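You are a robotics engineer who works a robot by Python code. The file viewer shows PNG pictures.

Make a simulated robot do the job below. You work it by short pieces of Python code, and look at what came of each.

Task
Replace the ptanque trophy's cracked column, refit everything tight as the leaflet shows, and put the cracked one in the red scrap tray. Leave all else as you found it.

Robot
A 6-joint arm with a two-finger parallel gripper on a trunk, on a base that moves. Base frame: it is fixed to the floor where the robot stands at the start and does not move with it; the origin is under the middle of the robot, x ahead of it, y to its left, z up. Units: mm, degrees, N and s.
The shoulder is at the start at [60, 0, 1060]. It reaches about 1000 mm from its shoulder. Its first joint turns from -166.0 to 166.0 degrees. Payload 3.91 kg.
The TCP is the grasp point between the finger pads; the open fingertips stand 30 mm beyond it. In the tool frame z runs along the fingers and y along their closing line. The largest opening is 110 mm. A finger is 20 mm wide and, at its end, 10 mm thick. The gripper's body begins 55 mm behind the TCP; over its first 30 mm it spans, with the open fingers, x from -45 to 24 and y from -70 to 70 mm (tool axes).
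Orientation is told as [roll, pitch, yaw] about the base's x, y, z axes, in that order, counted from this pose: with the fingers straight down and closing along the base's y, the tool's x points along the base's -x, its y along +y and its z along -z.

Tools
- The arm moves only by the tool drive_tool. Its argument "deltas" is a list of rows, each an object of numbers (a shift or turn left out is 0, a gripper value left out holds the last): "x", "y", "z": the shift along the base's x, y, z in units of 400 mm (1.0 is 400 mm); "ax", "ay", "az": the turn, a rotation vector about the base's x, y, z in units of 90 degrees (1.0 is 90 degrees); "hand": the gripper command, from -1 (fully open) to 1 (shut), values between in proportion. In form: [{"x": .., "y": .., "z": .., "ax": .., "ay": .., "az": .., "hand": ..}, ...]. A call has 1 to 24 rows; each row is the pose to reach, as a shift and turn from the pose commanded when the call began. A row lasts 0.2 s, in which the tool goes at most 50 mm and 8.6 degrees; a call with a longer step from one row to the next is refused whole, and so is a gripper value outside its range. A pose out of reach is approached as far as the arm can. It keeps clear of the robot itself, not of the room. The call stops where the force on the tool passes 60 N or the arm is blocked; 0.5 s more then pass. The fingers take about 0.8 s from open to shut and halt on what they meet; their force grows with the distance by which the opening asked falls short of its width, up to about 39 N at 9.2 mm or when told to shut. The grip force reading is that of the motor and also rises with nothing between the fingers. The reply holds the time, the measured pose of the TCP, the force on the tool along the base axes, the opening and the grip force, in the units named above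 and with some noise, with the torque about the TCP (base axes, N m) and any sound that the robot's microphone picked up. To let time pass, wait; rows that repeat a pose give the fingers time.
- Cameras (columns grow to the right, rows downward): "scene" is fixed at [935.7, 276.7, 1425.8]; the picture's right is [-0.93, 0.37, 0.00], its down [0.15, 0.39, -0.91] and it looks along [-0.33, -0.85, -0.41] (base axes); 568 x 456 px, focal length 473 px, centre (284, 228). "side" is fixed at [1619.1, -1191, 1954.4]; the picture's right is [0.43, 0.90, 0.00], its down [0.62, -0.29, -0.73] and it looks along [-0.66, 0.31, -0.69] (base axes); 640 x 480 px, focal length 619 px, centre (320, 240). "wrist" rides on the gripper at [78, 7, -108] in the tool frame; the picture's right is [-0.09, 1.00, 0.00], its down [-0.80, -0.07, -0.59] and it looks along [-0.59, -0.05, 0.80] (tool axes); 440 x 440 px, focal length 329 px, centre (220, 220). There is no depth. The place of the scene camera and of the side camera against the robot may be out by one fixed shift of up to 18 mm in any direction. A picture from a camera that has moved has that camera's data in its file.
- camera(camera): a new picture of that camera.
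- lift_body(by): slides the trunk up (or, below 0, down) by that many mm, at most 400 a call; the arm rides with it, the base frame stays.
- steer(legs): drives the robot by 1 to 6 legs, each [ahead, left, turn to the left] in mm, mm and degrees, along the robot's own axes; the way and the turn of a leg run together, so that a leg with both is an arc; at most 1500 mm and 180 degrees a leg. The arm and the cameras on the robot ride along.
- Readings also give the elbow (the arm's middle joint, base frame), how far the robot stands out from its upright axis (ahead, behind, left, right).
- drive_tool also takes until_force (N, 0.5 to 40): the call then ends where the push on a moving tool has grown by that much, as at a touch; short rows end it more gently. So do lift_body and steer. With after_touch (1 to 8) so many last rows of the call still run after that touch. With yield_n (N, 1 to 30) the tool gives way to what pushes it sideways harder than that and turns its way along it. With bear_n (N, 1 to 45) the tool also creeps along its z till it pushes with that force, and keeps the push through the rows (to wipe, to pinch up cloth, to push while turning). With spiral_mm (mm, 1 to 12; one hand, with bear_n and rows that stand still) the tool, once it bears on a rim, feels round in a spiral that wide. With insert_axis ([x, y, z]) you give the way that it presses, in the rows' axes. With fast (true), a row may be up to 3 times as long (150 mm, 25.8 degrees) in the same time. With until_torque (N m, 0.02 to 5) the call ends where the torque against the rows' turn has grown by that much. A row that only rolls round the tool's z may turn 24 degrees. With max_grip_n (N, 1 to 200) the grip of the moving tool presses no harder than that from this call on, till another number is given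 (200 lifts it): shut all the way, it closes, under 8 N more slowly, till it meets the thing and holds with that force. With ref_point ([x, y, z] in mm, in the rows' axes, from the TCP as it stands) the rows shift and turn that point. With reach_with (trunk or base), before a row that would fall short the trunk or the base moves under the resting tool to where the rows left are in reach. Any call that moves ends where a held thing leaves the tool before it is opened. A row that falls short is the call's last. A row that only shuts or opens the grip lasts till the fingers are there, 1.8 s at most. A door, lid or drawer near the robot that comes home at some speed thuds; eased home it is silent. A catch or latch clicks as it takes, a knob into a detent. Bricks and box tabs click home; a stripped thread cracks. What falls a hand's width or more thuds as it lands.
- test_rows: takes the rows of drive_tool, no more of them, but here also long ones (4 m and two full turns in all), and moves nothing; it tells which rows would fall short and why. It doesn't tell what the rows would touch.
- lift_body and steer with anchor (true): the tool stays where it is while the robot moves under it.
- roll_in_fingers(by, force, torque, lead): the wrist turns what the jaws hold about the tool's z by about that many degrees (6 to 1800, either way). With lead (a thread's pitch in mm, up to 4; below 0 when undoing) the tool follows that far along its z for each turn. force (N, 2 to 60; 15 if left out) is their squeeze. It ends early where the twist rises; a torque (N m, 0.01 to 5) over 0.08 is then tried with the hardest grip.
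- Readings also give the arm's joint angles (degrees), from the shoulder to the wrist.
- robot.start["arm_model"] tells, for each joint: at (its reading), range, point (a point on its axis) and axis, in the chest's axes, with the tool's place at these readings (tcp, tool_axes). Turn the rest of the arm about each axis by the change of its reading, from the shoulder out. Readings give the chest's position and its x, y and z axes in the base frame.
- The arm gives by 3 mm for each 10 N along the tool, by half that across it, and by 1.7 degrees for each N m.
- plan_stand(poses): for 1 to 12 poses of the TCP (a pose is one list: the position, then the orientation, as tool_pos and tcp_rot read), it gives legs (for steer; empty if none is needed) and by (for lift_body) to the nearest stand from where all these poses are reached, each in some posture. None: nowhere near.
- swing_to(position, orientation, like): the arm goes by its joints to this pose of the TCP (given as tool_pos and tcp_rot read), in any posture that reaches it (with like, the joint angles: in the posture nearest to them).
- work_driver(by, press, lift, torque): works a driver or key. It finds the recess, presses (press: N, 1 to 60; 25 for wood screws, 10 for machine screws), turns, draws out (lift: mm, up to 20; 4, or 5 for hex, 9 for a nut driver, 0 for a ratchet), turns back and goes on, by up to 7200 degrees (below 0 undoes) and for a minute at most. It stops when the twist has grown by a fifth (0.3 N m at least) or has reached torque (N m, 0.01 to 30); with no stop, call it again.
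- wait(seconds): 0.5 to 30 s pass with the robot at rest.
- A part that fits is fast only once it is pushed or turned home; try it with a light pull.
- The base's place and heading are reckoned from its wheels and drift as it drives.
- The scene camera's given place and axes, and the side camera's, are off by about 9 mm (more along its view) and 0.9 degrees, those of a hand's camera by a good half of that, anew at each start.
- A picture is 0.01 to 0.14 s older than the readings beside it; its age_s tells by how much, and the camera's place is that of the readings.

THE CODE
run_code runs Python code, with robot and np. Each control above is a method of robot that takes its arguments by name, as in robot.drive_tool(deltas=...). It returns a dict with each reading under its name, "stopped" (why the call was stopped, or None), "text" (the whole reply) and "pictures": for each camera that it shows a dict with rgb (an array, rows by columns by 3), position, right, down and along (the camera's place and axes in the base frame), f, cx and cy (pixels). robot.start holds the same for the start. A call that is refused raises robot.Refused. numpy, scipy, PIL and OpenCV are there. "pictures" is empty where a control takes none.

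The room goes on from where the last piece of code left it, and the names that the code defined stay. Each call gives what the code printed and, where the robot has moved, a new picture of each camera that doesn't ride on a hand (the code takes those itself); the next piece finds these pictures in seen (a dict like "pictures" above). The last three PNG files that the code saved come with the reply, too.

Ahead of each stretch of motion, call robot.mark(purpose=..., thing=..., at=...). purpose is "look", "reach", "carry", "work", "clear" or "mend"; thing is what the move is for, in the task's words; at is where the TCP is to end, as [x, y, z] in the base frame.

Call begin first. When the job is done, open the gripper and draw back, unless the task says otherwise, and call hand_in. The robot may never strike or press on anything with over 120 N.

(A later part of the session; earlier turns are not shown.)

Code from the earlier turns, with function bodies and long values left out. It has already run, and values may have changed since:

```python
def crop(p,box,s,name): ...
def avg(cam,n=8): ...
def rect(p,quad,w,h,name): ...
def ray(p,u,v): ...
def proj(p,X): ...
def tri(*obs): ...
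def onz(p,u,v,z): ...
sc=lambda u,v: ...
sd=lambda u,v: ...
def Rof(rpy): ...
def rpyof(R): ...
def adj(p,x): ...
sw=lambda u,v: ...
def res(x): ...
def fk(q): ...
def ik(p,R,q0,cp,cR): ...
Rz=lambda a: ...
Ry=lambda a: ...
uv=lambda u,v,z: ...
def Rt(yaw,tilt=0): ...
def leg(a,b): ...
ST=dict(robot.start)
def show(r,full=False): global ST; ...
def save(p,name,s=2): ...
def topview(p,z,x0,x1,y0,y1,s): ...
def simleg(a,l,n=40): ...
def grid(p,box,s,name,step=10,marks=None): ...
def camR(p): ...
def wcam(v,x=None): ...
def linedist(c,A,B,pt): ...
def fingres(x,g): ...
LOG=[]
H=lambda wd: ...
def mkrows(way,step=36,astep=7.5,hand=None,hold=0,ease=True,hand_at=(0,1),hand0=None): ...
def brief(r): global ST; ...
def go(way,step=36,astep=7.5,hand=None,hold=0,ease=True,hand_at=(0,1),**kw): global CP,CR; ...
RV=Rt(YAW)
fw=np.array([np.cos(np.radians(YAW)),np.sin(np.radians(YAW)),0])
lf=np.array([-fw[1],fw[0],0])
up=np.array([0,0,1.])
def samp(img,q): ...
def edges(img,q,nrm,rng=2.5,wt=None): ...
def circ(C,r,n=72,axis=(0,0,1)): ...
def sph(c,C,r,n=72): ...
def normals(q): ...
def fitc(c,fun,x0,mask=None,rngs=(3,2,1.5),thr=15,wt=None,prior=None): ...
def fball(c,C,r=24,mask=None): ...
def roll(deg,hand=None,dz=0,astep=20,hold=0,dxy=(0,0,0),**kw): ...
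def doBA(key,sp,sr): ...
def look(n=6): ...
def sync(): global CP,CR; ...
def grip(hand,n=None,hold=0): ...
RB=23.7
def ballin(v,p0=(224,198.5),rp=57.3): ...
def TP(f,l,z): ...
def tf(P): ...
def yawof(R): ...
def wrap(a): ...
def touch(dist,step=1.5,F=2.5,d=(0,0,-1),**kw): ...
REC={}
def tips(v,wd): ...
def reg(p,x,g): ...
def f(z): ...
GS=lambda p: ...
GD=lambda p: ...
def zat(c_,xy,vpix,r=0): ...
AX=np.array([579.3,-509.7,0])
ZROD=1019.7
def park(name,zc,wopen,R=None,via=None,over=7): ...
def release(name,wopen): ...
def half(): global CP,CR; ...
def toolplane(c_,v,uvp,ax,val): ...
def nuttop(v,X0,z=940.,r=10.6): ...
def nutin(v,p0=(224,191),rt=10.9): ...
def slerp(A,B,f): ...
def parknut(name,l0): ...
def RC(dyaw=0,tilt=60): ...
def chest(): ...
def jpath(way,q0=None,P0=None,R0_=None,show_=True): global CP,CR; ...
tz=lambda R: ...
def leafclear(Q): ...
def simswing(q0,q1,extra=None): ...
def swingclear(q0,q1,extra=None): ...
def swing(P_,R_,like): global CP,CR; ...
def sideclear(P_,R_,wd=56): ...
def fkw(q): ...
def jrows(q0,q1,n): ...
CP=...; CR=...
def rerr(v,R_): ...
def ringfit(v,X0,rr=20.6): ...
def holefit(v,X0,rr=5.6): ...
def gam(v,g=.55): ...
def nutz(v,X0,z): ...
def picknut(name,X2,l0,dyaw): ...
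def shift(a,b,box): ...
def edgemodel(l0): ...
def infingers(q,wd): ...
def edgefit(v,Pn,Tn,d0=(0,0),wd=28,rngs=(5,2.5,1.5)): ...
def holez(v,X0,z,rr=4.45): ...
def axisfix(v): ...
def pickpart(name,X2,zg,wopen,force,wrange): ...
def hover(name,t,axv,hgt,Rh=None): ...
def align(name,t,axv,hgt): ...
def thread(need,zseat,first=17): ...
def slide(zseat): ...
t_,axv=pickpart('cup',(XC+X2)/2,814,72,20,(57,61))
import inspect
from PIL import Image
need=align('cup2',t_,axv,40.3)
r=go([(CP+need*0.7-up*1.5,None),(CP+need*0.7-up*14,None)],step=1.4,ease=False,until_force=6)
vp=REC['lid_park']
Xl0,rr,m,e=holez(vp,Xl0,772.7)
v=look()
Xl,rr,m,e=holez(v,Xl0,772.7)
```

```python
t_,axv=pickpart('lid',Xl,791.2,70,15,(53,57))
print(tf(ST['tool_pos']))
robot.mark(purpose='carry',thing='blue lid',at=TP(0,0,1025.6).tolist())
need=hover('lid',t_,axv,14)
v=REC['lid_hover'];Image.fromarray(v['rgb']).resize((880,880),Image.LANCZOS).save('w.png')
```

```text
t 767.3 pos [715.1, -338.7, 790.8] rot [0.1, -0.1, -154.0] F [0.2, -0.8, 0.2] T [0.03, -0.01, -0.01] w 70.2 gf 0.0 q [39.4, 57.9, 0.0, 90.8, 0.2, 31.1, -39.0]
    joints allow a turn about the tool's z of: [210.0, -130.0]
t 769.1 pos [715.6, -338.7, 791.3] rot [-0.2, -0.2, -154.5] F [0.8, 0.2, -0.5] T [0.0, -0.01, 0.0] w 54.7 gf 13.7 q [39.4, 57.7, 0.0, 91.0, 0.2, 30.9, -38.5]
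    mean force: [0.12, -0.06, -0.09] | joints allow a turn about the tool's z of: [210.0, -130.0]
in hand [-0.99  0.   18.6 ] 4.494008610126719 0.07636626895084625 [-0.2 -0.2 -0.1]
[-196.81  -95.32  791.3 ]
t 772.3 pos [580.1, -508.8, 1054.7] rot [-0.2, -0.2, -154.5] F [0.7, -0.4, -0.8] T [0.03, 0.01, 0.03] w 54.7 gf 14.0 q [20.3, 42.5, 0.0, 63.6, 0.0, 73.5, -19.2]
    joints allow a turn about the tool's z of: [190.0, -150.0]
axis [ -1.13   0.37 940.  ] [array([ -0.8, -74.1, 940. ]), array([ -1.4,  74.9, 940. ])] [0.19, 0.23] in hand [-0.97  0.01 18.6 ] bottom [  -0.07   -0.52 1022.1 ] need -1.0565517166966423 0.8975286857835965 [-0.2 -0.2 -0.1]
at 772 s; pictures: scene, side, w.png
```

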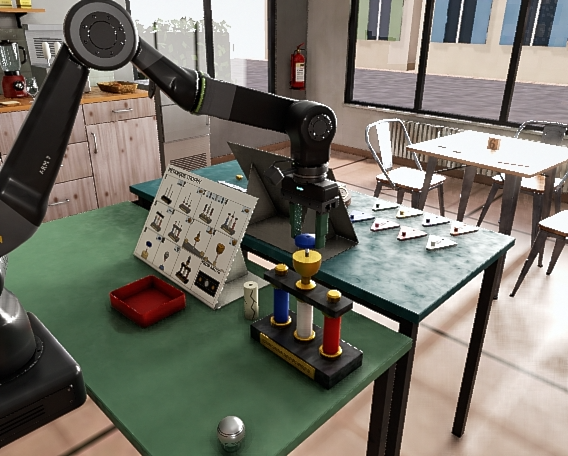

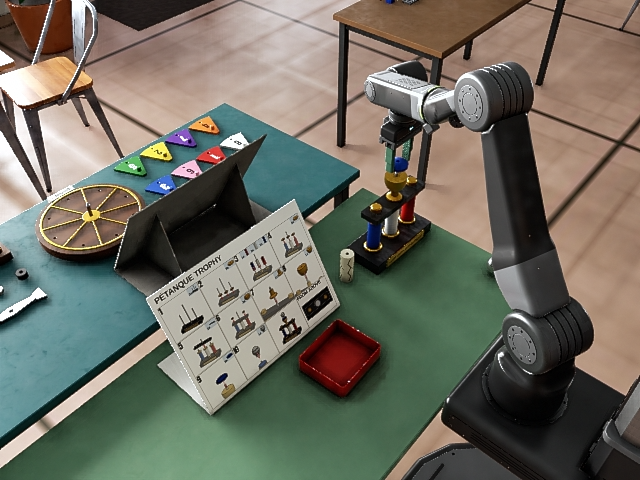

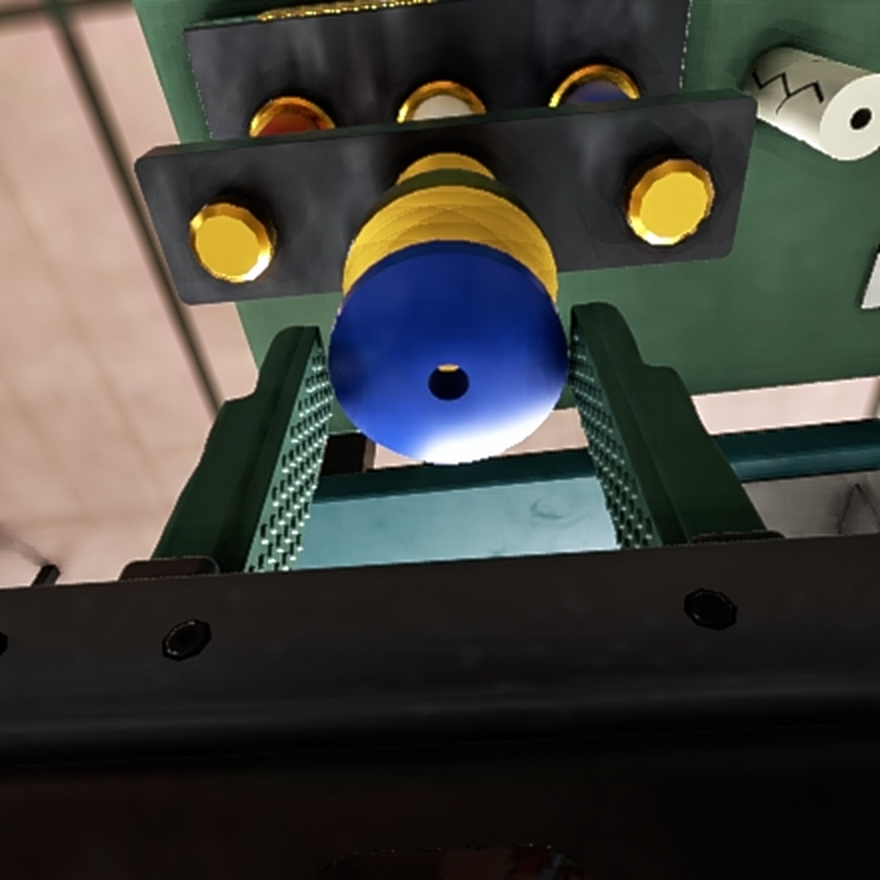

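```python
r=go([(CP+need*0.85-up*1.2,None),(CP+need*0.85-up*15,None)],step=1.4,ease=False,until_force=4.5);print(tf(ST['tool_pos']))
if not r['stopped']:
    r=touch(ST['tool_pos'][2]-1026.1+7,1.5,3.5);print(tf(ST['tool_pos']))
v=look();Image.fromarray(v['rgb']).resize((880,880),Image.LANCZOS).save('w.png')
```

```text
t 775.0 pos [579.9, -509.9, 1041.2] rot [-0.2, -0.1, -154.5] F [-0.4, 0.1, 0.1] T [0.03, -0.02, -0.02] w 54.7 gf 14.7 q [20.2, 43.3, 0.0, 64.8, 0.0, 71.5, -19.2]
    joints allow a turn about the tool's z of: [190.0, -150.0]
[  -0.45    0.44 1041.2 ]
t 778.0 pos [579.6, -508.9, 1026.9] rot [-0.2, -0.2, -154.5] F [-2.0, 1.0, 0.3] T [-0.02, -0.03, -0.04] w 54.7 gf 14.7 q [20.2, 44.1, 0.0, 66.0, 0.0, 69.5, -19.2]
    joints allow a turn about the tool's z of: [190.0, -150.0] | stopped in row 12: the force on the tool changed by as much as was asked; the commanded pose now lies on the row's line, as far along as the tool got
[  -0.62   -0.59 1026.9 ]
at 778 s; pictures: scene, side, w.png
```

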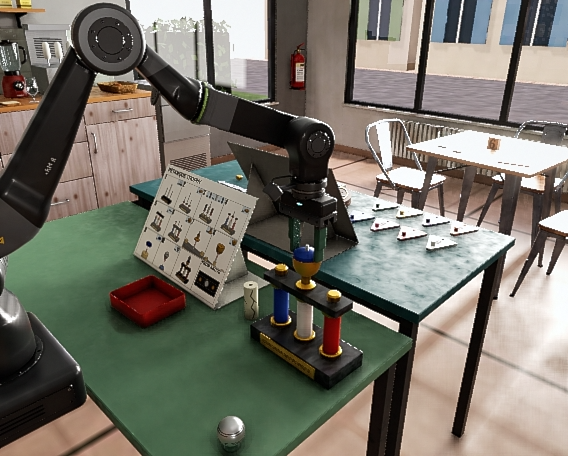

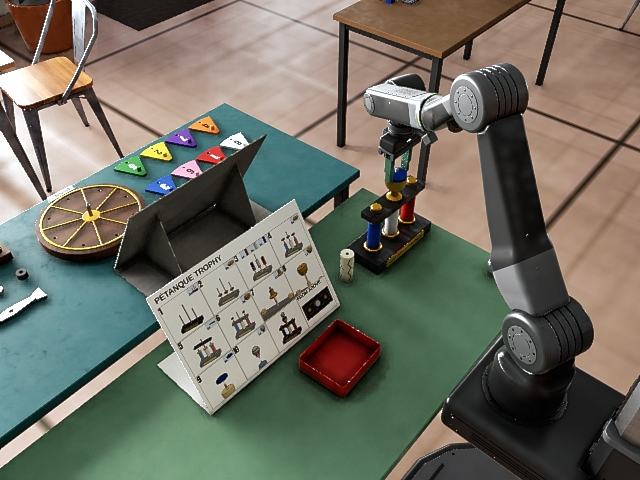

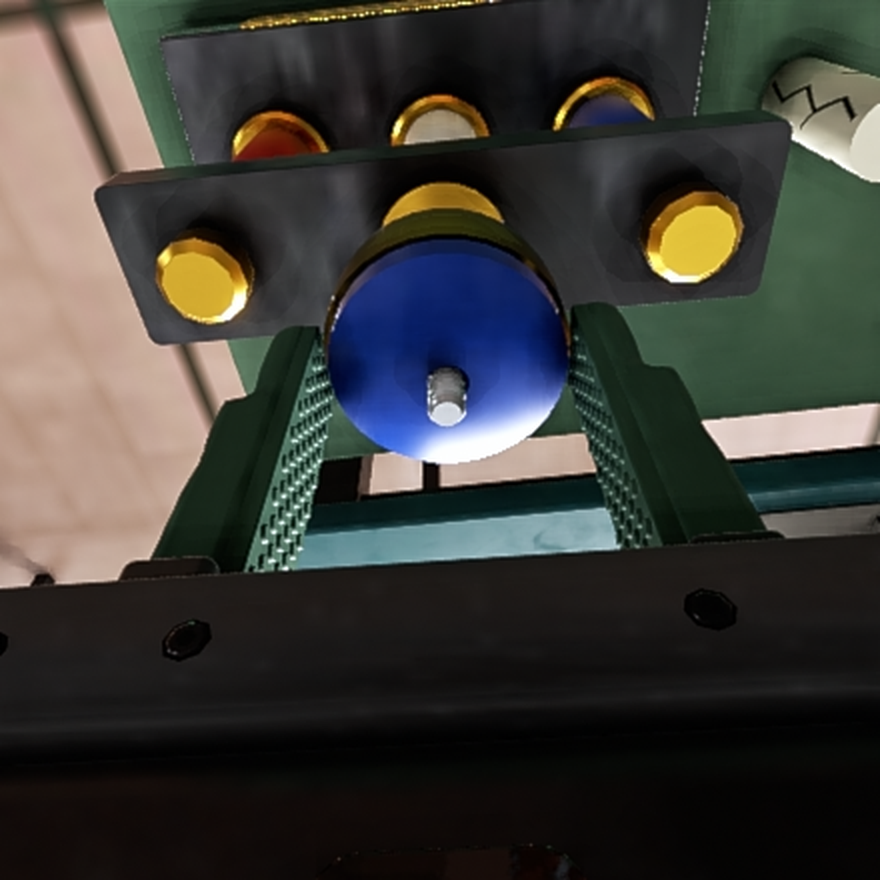

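```python
REC['lid_seat']=v
vb=REC['ball_park'];Xb0,tb0,n_,m=ballin(vb);print('parked ball',tf(Xb0),tb0,n_,m)
Rb=Rz(60)@RV
way=[(CP+up*42,RV),(TP(-60,-22,1078),Rz(14)@RV),(TP(-215,-76,1010),Rz(45)@RV),(np.r_[Xb0[:2],900],Rb),(np.r_[Xb0[:2],856],Rb)]
rows,poses=mkrows(way,36,7.5,H(64),0,True,(0.4,0.8));print(len(rows))
print(robot.test_rows(deltas=rows)['text'])
```

```text
parked ball [-275.39  -95.08  794.48] [ 0.07 -0.37 11.82] 69 0.14789973142650256
14
every row is in reach
at 778 s; pictures: scene, side
```

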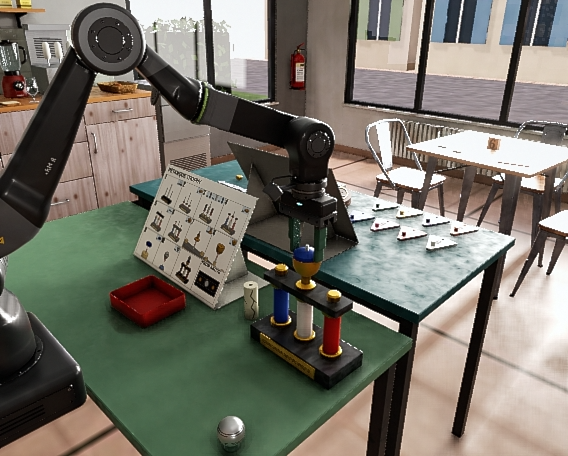

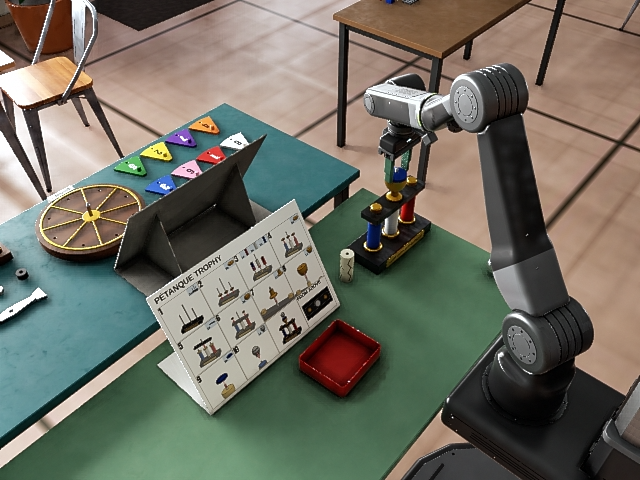

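```python
release('blue lid',70)
robot.mark(purpose='reach',thing='ball',at=[Xb0[0],Xb0[1],806.4])
way=[(CP+up*42,RV),(TP(-60,-22,1078),Rz(14)@RV),(TP(-215,-76,1010),Rz(45)@RV),(np.r_[Xb0[:2],900],Rb),(np.r_[Xb0[:2],856],Rb)]
go(way,hand=H(64),hand_at=(0.4,0.8))
v=look();REC['ball_above']=v;c_=wcam(v)
x,e,m=fitc(c_,lambda x:sph(c_,np.r_[x,794.6],RB),Xb0[:2],rngs=(5,2.5,1.5));Xb=np.r_[x,794.6];print(tf(Xb),len(e),m,tf(v['P']))
import cv2
im=cv2.resize(v['rgb'],(880,880),interpolation=cv2.INTER_LANCZOS4)
for q in e: cv2.circle(im,(int(q[0]*2+.5),int(q[1]*2+.5)),1,(255,0,0),-1)
Image.fromarray(im).save('w.png')
```

```text
t 778.7 pos [580.7, -509.7, 1027.2] rot [-0.2, -0.2, -154.5] F [-0.4, 0.5, 0.4] T [-0.02, 0.0, 0.02] w 69.7 gf 0.1 q [20.2, 44.1, 0.0, 66.0, 0.0, 69.5, -19.2]
    mean force: [-1.19, 0.42, 0.04] | joints allow a turn about the tool's z of: [190.0, -150.0]
t 782.5 pos [789.4, -306.5, 854.2] rot [0.0, 0.0, -94.2] F [0.2, -0.7, -2.1] T [-0.01, 0.03, -0.01] w 64.7 gf 0.1 q [45.8, 46.6, 0.0, 101.2, -0.1, 32.1, -105.1]
    joints allow a turn about the tool's z of: [270.0, -60.0]
[-276.68  -94.23  794.6 ] 64 0.2670263276663778 [-277.27  -92.47  854.2 ]
at 783 s; pictures: scene, side, w.png
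```

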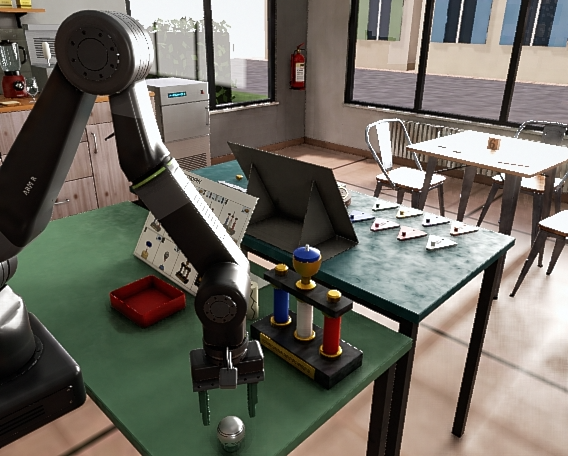

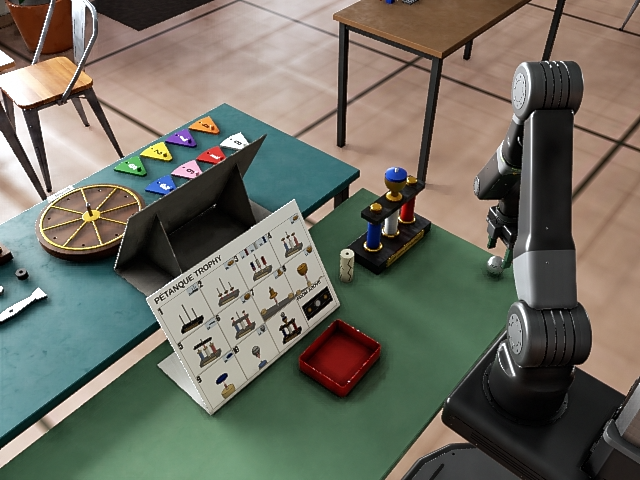

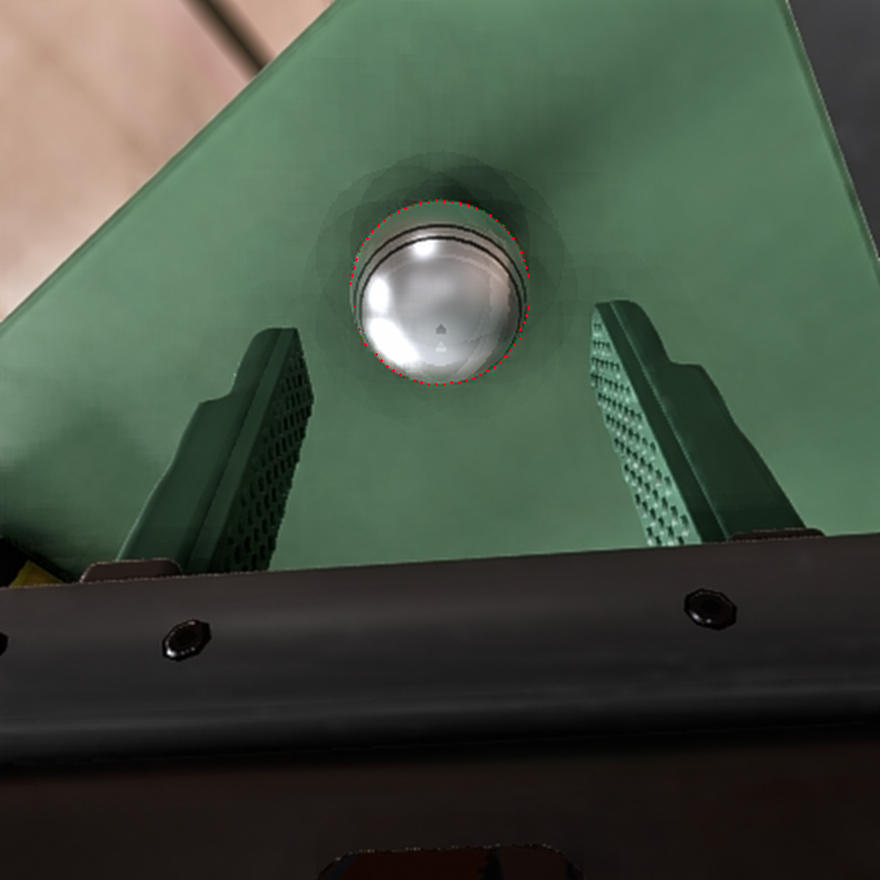

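```python
Xb=(Xb+np.r_[Xb0[:2],794.6])/2
half()
go([(np.r_[Xb[:2],806.2],Rb)],step=16,hand=H(62))
v=look();x,tb,n_,m=ballin(v);print(tf(x),tb,n_,m,tf(v['P']),rerr(v,Rb))
Image.fromarray(v['rgb']).resize((880,880),Image.LANCZOS).save('w.png')
```

```text
t 783.8 pos [787.2, -304.2, 808.6] rot [0.1, 0.0, -94.2] F [-0.5, 0.1, 0.2] T [-0.01, -0.03, -0.01] w 62.0 gf 0.0 q [45.9, 53.1, 0.0, 100.3, -0.1, 26.7, -105.2]
    joints allow a turn about the tool's z of: [270.0, -60.0]
[-277.05  -95.25  793.68] [ 0.17  0.76 14.93] 65 0.20701553087102095 [-276.28  -95.5   808.6 ] [0.05 0.09 0.2 ]
at 784 s; pictures: scene, side, w.png
```

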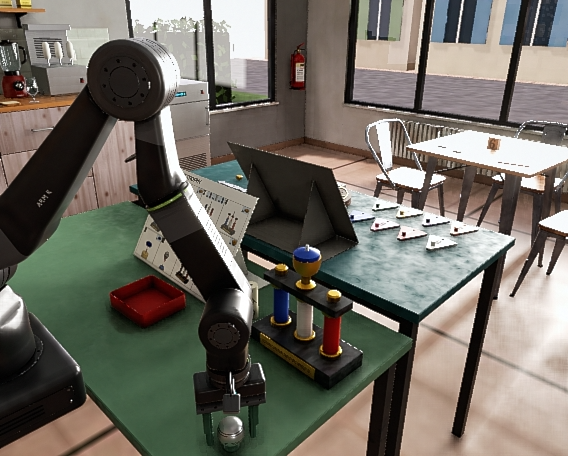

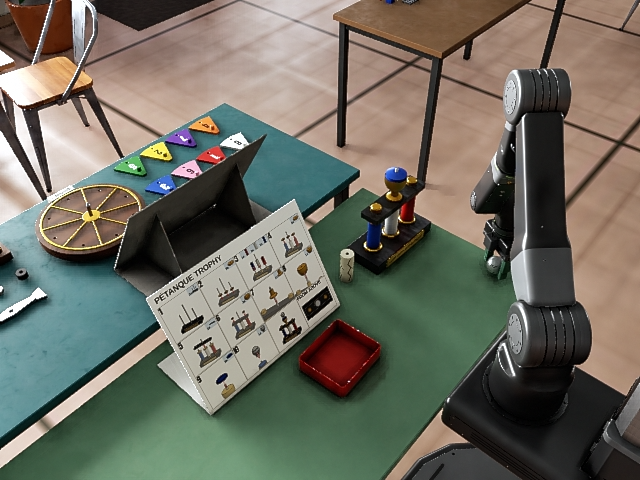

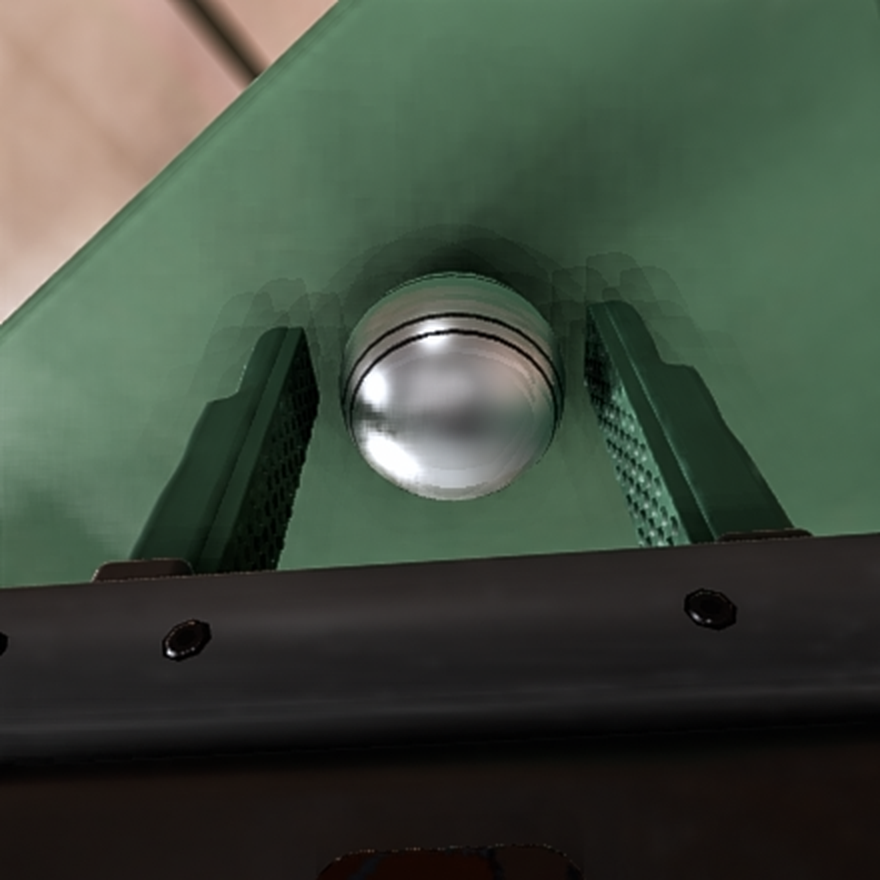

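```python
v0=v;REC['ball_open']=v0
half()
r=go([(CP+CR@np.array([0,0.7,0])-up*1.5,None)],hand=H(50),ease=False)
r=grip(1,22,hold=1)
v=look();REC['ball_pick']=v;x,tb,n_,m=ballin(v);print(tf(x),tb,n_,m,tf(v['P']),rerr(v,Rb))
def crop(v,box=(150,120,300,270),s=4): return np.array(Image.fromarray(v['rgb']).crop(box).resize(((box[2]-box[0])*s,(box[3]-box[1])*s),Image.LANCZOS))
Image.fromarray(np.hstack([crop(v0),crop(v),crop(REC['ball_park'])])).save('w.png')
```

```text
t 784.7 pos [787.3, -305.5, 805.9] rot [0.3, -0.2, -94.6] F [-0.4, 0.8, 0.2] T [-0.01, 0.02, -0.01] w 49.7 gf 0.1 q [45.9, 53.3, 0.0, 100.3, 0.0, 26.6, -104.7]
    joints allow a turn about the tool's z of: [270.0, -60.0]
t 785.5 pos [787.4, -305.3, 805.9] rot [0.4, -0.2, -94.2] F [-0.7, -0.2, 0.8] T [0.01, 0.02, 0.02] w 46.5 gf 19.1 q [45.9, 53.3, 0.0, 100.2, 0.1, 26.8, -105.2]
    mean force: [-0.44, -0.06, 0.39] | joints allow a turn about the tool's z of: [270.0, -60.0]
[-276.48  -95.05  793.46] [ 0.83  0.03 12.44] 67 0.23152121010833232 [-275.99  -94.42  805.9 ] [0.37 0.25 0.2 ]
at 786 s; pictures: scene, side, w.png
```

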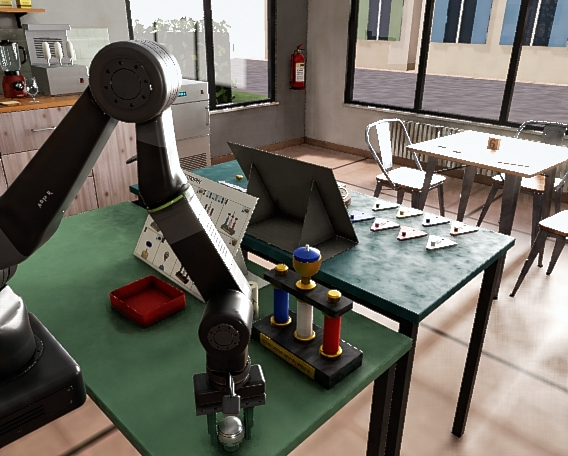

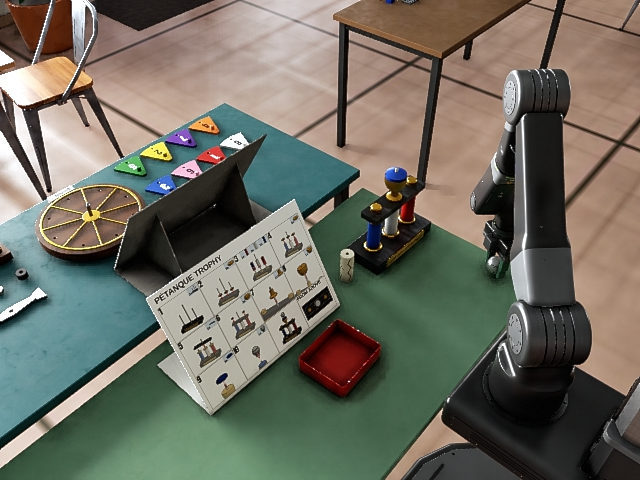

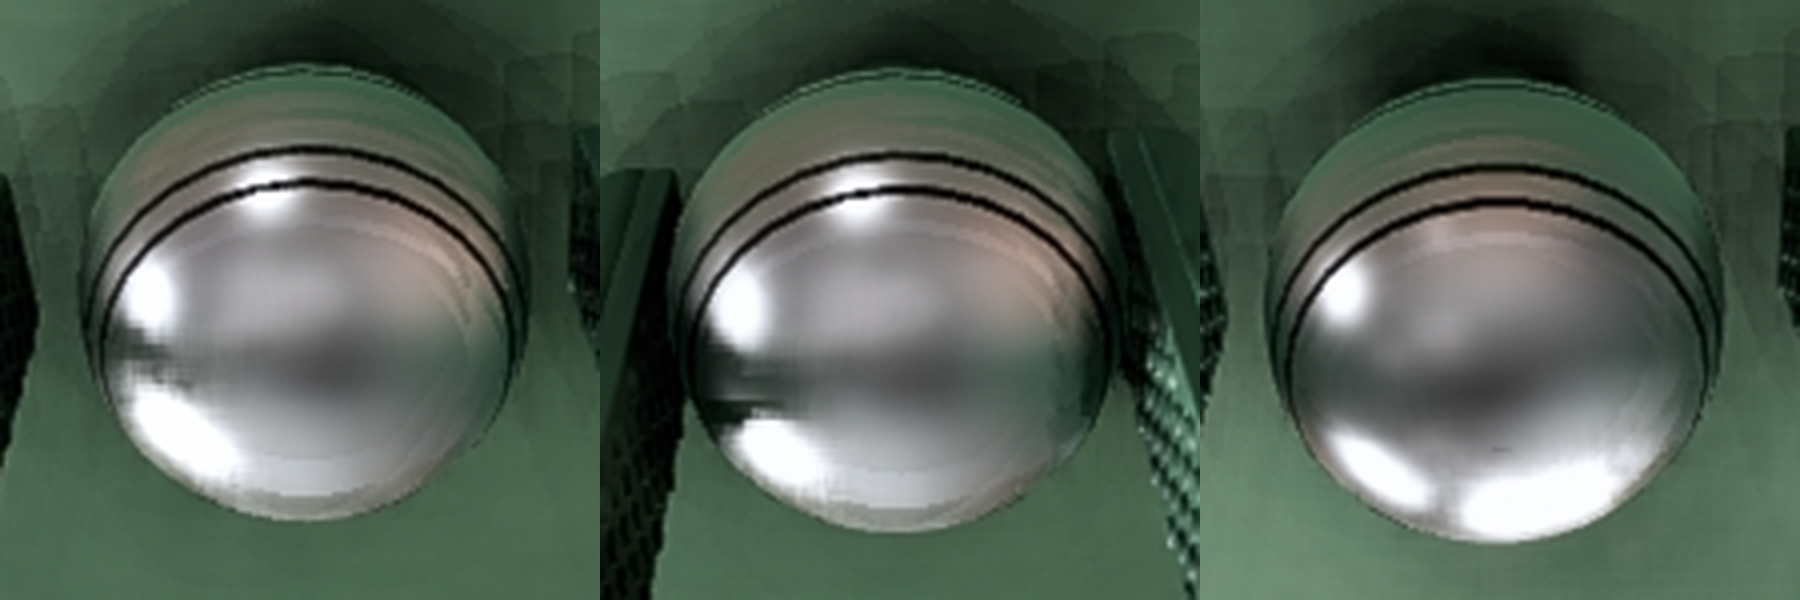

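```python
tball=tb.copy();axb=v['R'].T@(-up);neck=tball+axb*34.7
Rh=Rz(128)@RV
zh=ZROD+3.8+neck[2];off=-(Rh@neck)*[1,1,0];print(neck,zh,off@fw,off@lf)
robot.mark(purpose='carry',thing='ball',at=TP(0,0,1054.6).tolist())
go([(CP+up*110,Rz(72)@RV),(TP(-140,-48,zh+12),Rz(108)@RV),(TP(-10,-1,zh+22)+off,Rh),(TP(-0.6,0,zh+15)+off,Rh),(TP(-0.6,0,zh)+off,Rh)])
v=look();REC['ball_hover']=v;x,tb,n_,m=ballin(v);print(tf(x),tb,n_,m,tf(v['P']),rerr(v,Rh))
Image.fromarray(v['rgb']).resize((880,880),Image.LANCZOS).save('w.png')
```

```text
[ 0.95 -0.21 47.14] 1070.637922941276 -0.7560515048692178 0.619641603145812
t 788.9 pos [579.6, -510.5, 1070.9] rot [0.0, 0.0, -26.6] F [-0.3, -0.2, -1.8] T [0.02, -0.02, -0.02] w 46.5 gf 19.2 q [20.1, 41.8, 0.0, 62.3, 0.1, 75.9, -147.1]
    joints allow a turn about the tool's z of: [320.0, -20.0]
[   0.73    0.11 1058.53] [ 0.99 -0.06 12.37] 67 0.21980985513068776 [   0.08    0.85 1070.9 ] [ 0.   0.  -0.2]
at 789 s; pictures: scene, side, w.png
```

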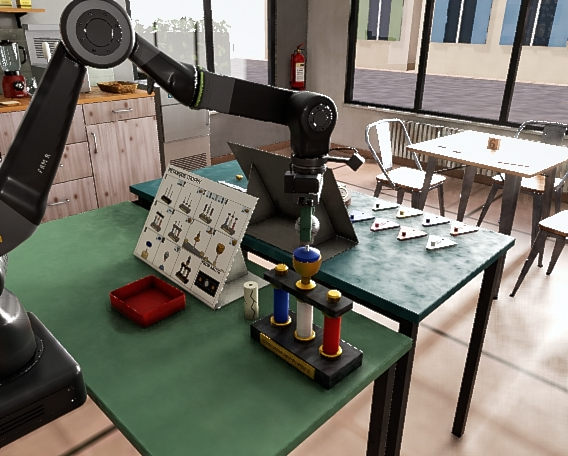

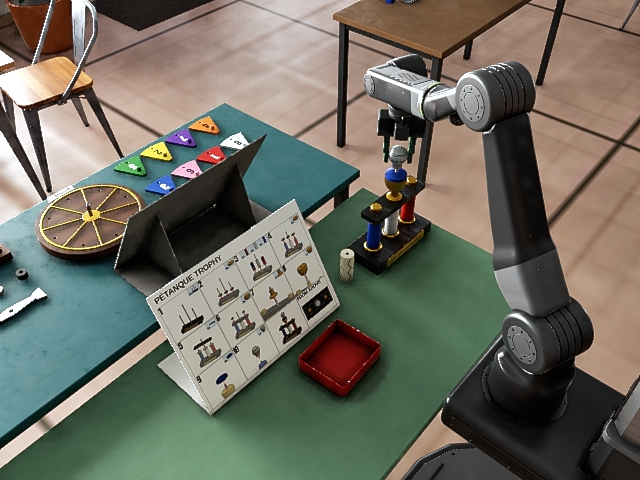

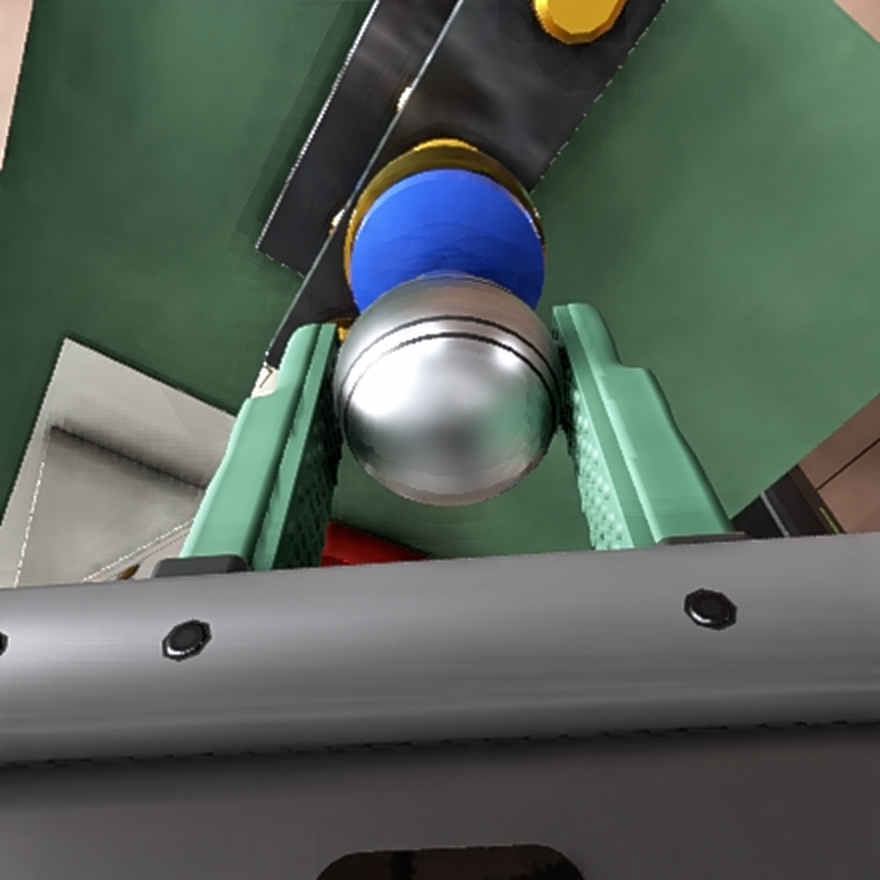

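```python
cc=wcam(v)
im=cv2.resize(v['rgb'],(1760,1760),interpolation=cv2.INTER_LANCZOS4)
def dots(e,col):
    for q in e: cv2.circle(im,(int(q[0]*4+1.5),int(q[1]*4+1.5)),2,col,-1)
pb=proj(cc,x[None])[0]
mk=lambda q:(np.linalg.norm(q-pb,axis=1)>61)
# blue-ness image for the lid's outline
rgb=v['rgb'].astype(float);bl=np.clip((rgb[...,2]-rgb[...,0]+60),0,255)
c2=dict(cc);c2['rgb']=np.dstack([bl]*3)
xx,e,m=fitc(c2,lambda y:circ([y[0],y[1],993.6],y[2]),[AX[0],AX[1],28],mask=mk,rngs=(4,2,1.5),thr=8);print('lid',tf(np.r_[xx[:2],0]),xx[2],len(e),m);dots(e,(255,0,0))
X,r_,m,e=nutz(v,TP(0,-75,940),940);print('nut',tf(X),r_,m,len(e));dots(e,(0,255,255))
# the same lid fit in the seat picture (hand at RV)
vs=REC['lid_seat'];c3=dict(wcam(vs));rg=vs['rgb'].astype(float);c3['rgb']=np.dstack([np.clip(rg[...,2]-rg[...,0]+60,0,255)]*3)
x3,e3,m3=fitc(c3,lambda y:circ([y[0],y[1],993.6],y[2]),[AX[0],AX[1],28],mask=lambda q:q[:,1]<185,rngs=(4,2,1.5),thr=8);print('lid at seat',tf(np.r_[x3[:2],0]),x3[2],len(e3),m3,axisfix(vs)[1])
c4=wcam(vs);x4,e4,m4=fitc(c4,lambda y:circ([y[0],y[1],ZROD],y[2]),[AX[0],AX[1],3.3],rngs=(2.5,1.5,1.2),thr=6);print('rod tip at seat',tf(np.r_[x4[:2],0]),x4[2],m4)
dots(proj(cc,circ([x[0],x[1],x[2]-34.7],10)),(0,255,0))
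Image.fromarray(im[0:1100,560:1360]).save('w.png')
print('neck',tf(v['P']+v['R']@(tb+axb*34.7)))
```

```text
lid [ 0.16 -0.58  0.  ] 27.31949627817382 36 0.15200852248544067
nut [  0.72 -75.95 940.  ] 10.753366109446315 0.12477248404268926 28
lid at seat [ 1.4 -0.9  0. ] 27.72547718317461 30 0.15947307976486347 [array([  1.4, -76.7, 940. ]), array([  0.9,  74.1, 940. ])]
rod tip at seat [ 0.76 -1.15  0.  ] 3.018525877187724 0.13721535640611268
neck [   0.99    0.16 1023.83]
at 789 s; pictures: w.png
```

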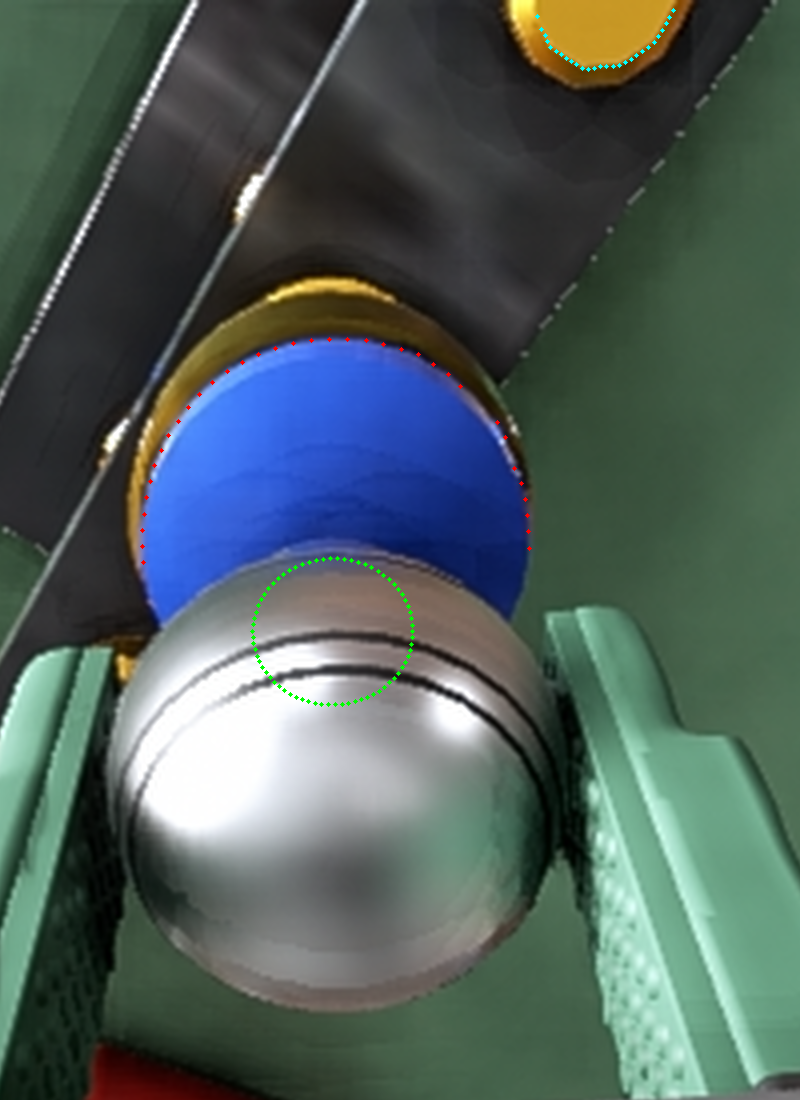

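```python
need=-0.5*fw-0.8*lf
r=go([(CP+need-up*2,None),(CP+need-up*16,None)],step=1.2,ease=False,until_force=3.5);print(tf(ST['tool_pos']))
v=look();x,tb,n_,m=ballin(v);print(tf(x),tb,n_,m,tf(v['P']),rerr(v,Rh))
Image.fromarray(v['rgb']).resize((880,880),Image.LANCZOS).save('w.png')
```

```text
t 791.5 pos [579.7, -510.2, 1057.8] rot [0.1, -0.1, -26.6] F [-0.2, 1.2, -1.4] T [0.03, -0.03, -0.03] w 46.5 gf 19.5 q [20.2, 42.6, 0.0, 63.1, 0.0, 74.4, -147.1]
    joints allow a turn about the tool's z of: [320.0, -20.0] | stopped in row 11: the force on the tool changed by as much as was asked; the commanded pose now lies on the row's line, as far along as the tool got
[  -0.14    0.62 1057.8 ]
[   0.52   -0.25 1045.38] [ 1.12 -0.01 12.41] 71 0.15321758898514143 [  -0.14    0.62 1057.8 ] [ 0.02  0.14 -0.2 ]
at 792 s; pictures: scene, side, w.png
```

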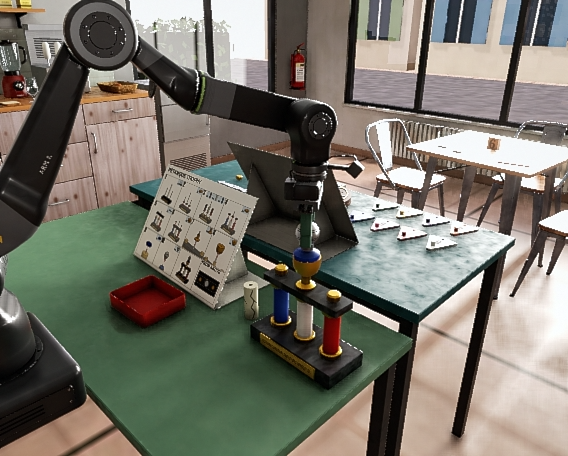

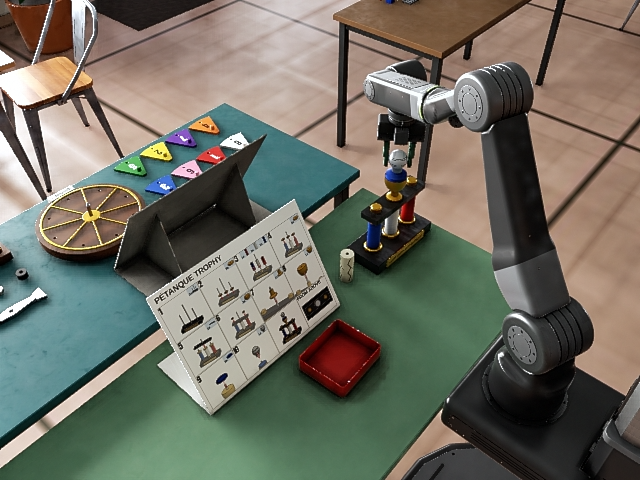

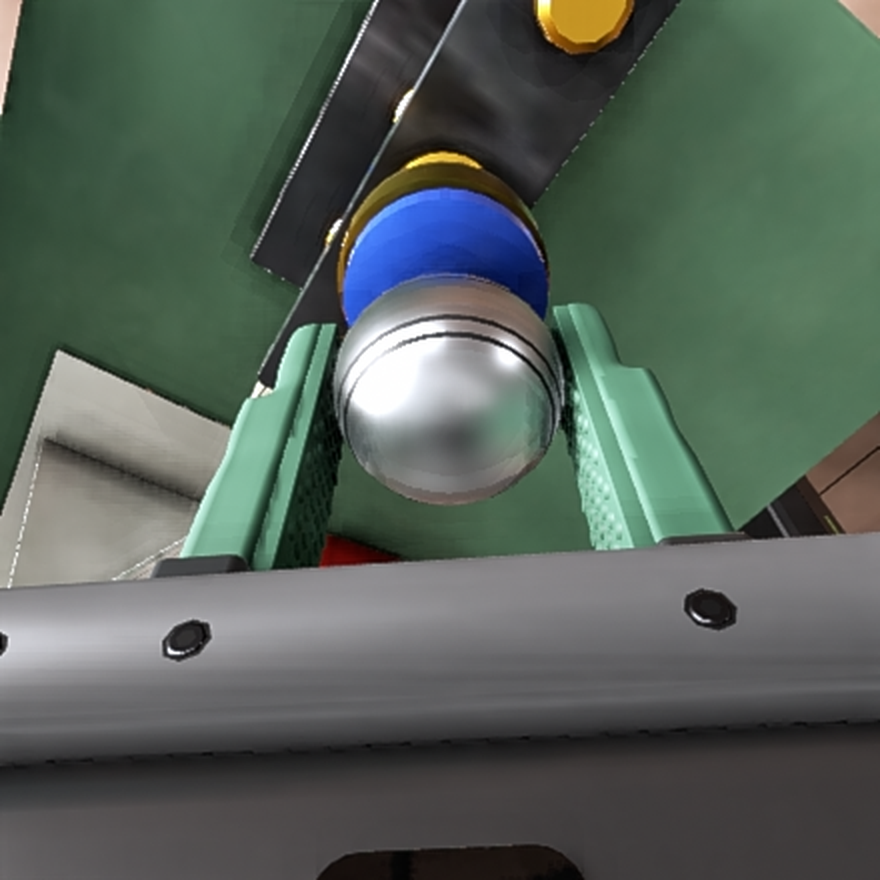

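```python
robot.mark(purpose='work',thing='ball',at=TP(0,0,1054.6).tolist())
tx=np.array([1.0,0,0])
for deg,ast,b in [(-140,13,5),(-150,18,4)]:
    d=(CR@tx-Rz(deg)@CR@tx)*[1,1,0]
    r=roll(deg,astep=7.5 if False else ast,bear_n=b) if np.linalg.norm(d)<0.3 else None
    if r is None:
        try: r=roll(deg,astep=ast,bear_n=b,dxy=d)
        except robot.Refused as ex:
            print('refused',ex); r=roll(deg,astep=ast,bear_n=b)
    v=look();x,tb,n_,m=ballin(v);print(tf(x),tb,n_,m,tf(v['P']))
    if r['stopped']: break
Image.fromarray(v['rgb']).resize((880,880),Image.LANCZOS).save('w.png')
```

```text
t 794.3 pos [579.4, -510.4, 1058.8] rot [0.1, -0.1, -166.5] F [1.9, 1.1, 5.5] T [-0.01, -0.01, 0.06] w 46.5 gf 19.0 q [20.3, 42.8, 0.0, 62.9, 0.1, 74.2, -7.2]
    joints allow a turn about the tool's z of: [180.0, -160.0]
[  -0.78    0.93 1046.45] [ 1.05  0.02 12.35] 68 0.20369189713270278 [   0.21    0.67 1058.8 ]
t 796.7 pos [579.3, -509.0, 1058.1] rot [0.1, -0.2, 43.4] F [1.8, 0.1, 4.6] T [-0.1, -0.06, 0.05] w 46.5 gf 19.5 q [20.3, 42.7, 0.0, 63.1, -0.1, 74.2, 142.9]
    joints allow a turn about the tool's z of: [30.0, -310.0]
[   0.87   -0.3  1045.77] [ 1.26  0.02 12.33] 67 0.22473415558979326 [  -0.3    -0.63 1058.1 ]
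at 797 s; pictures: scene, side, w.png
```

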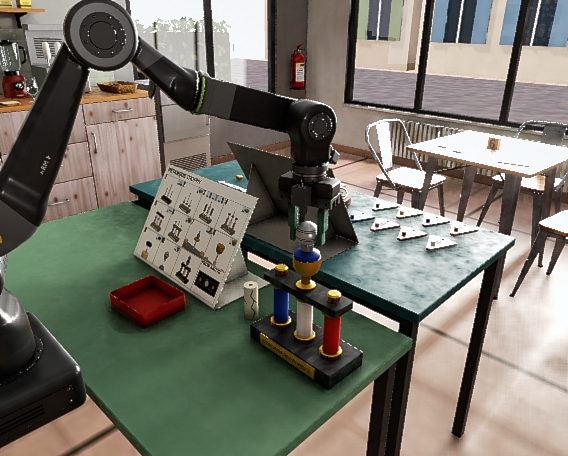

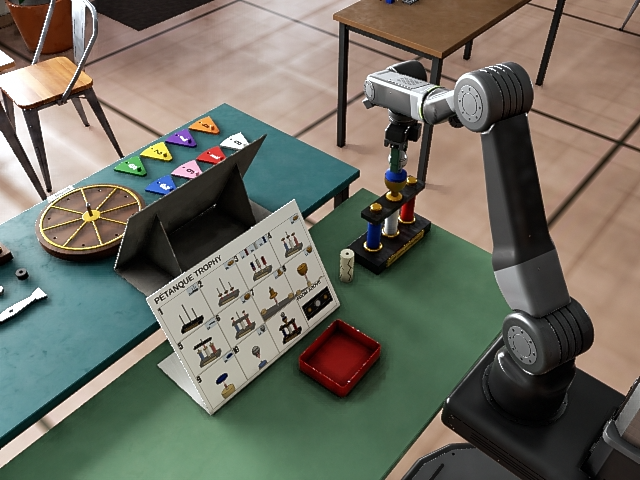

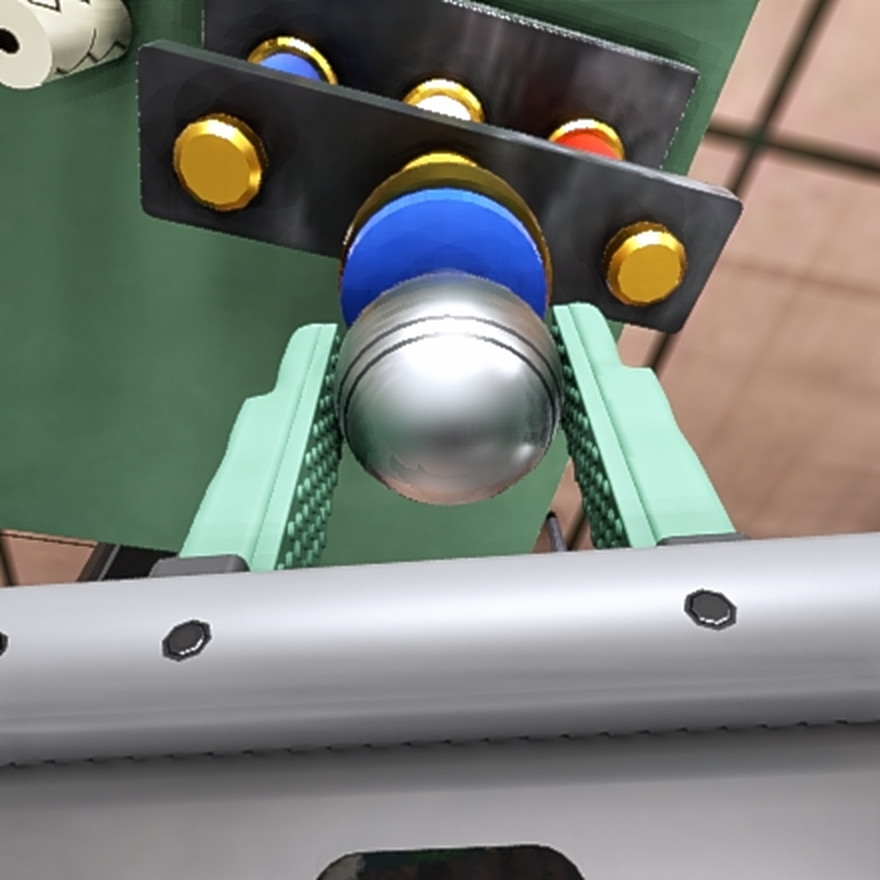

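```python
r=brief(robot.roll_in_fingers(by=1500,force=15,lead=1.25,torque=0.25));sync();print(r['stopped'])
v=look();REC['ball_tight']=v;x,tb,n_,m=ballin(v);print(tf(x),tb,n_,m,tf(v['P']))
Image.fromarray(v['rgb']).resize((880,880),Image.LANCZOS).save('w.png')
```

```text
t 869.2 pos [579.4, -509.0, 1054.1] rot [0.2, -0.5, 126.8] F [0.1, -0.2, -0.5] T [0.01, 0.04, -0.02] w 70.7 gf 0.1 q [20.2, 42.8, 0.0, 63.6, -0.3, 73.2, 59.6]
    mean force: [0.63, -0.04, -0.02] | fingers rolled: 865.0 | strokes: 7
None
[  -0.92    0.2  1042.36] [ 0.98 -0.41 11.73] 71 0.23910646019470222 [  -0.39   -0.59 1054.1 ]
at 869 s; pictures: scene, side, w.png
```

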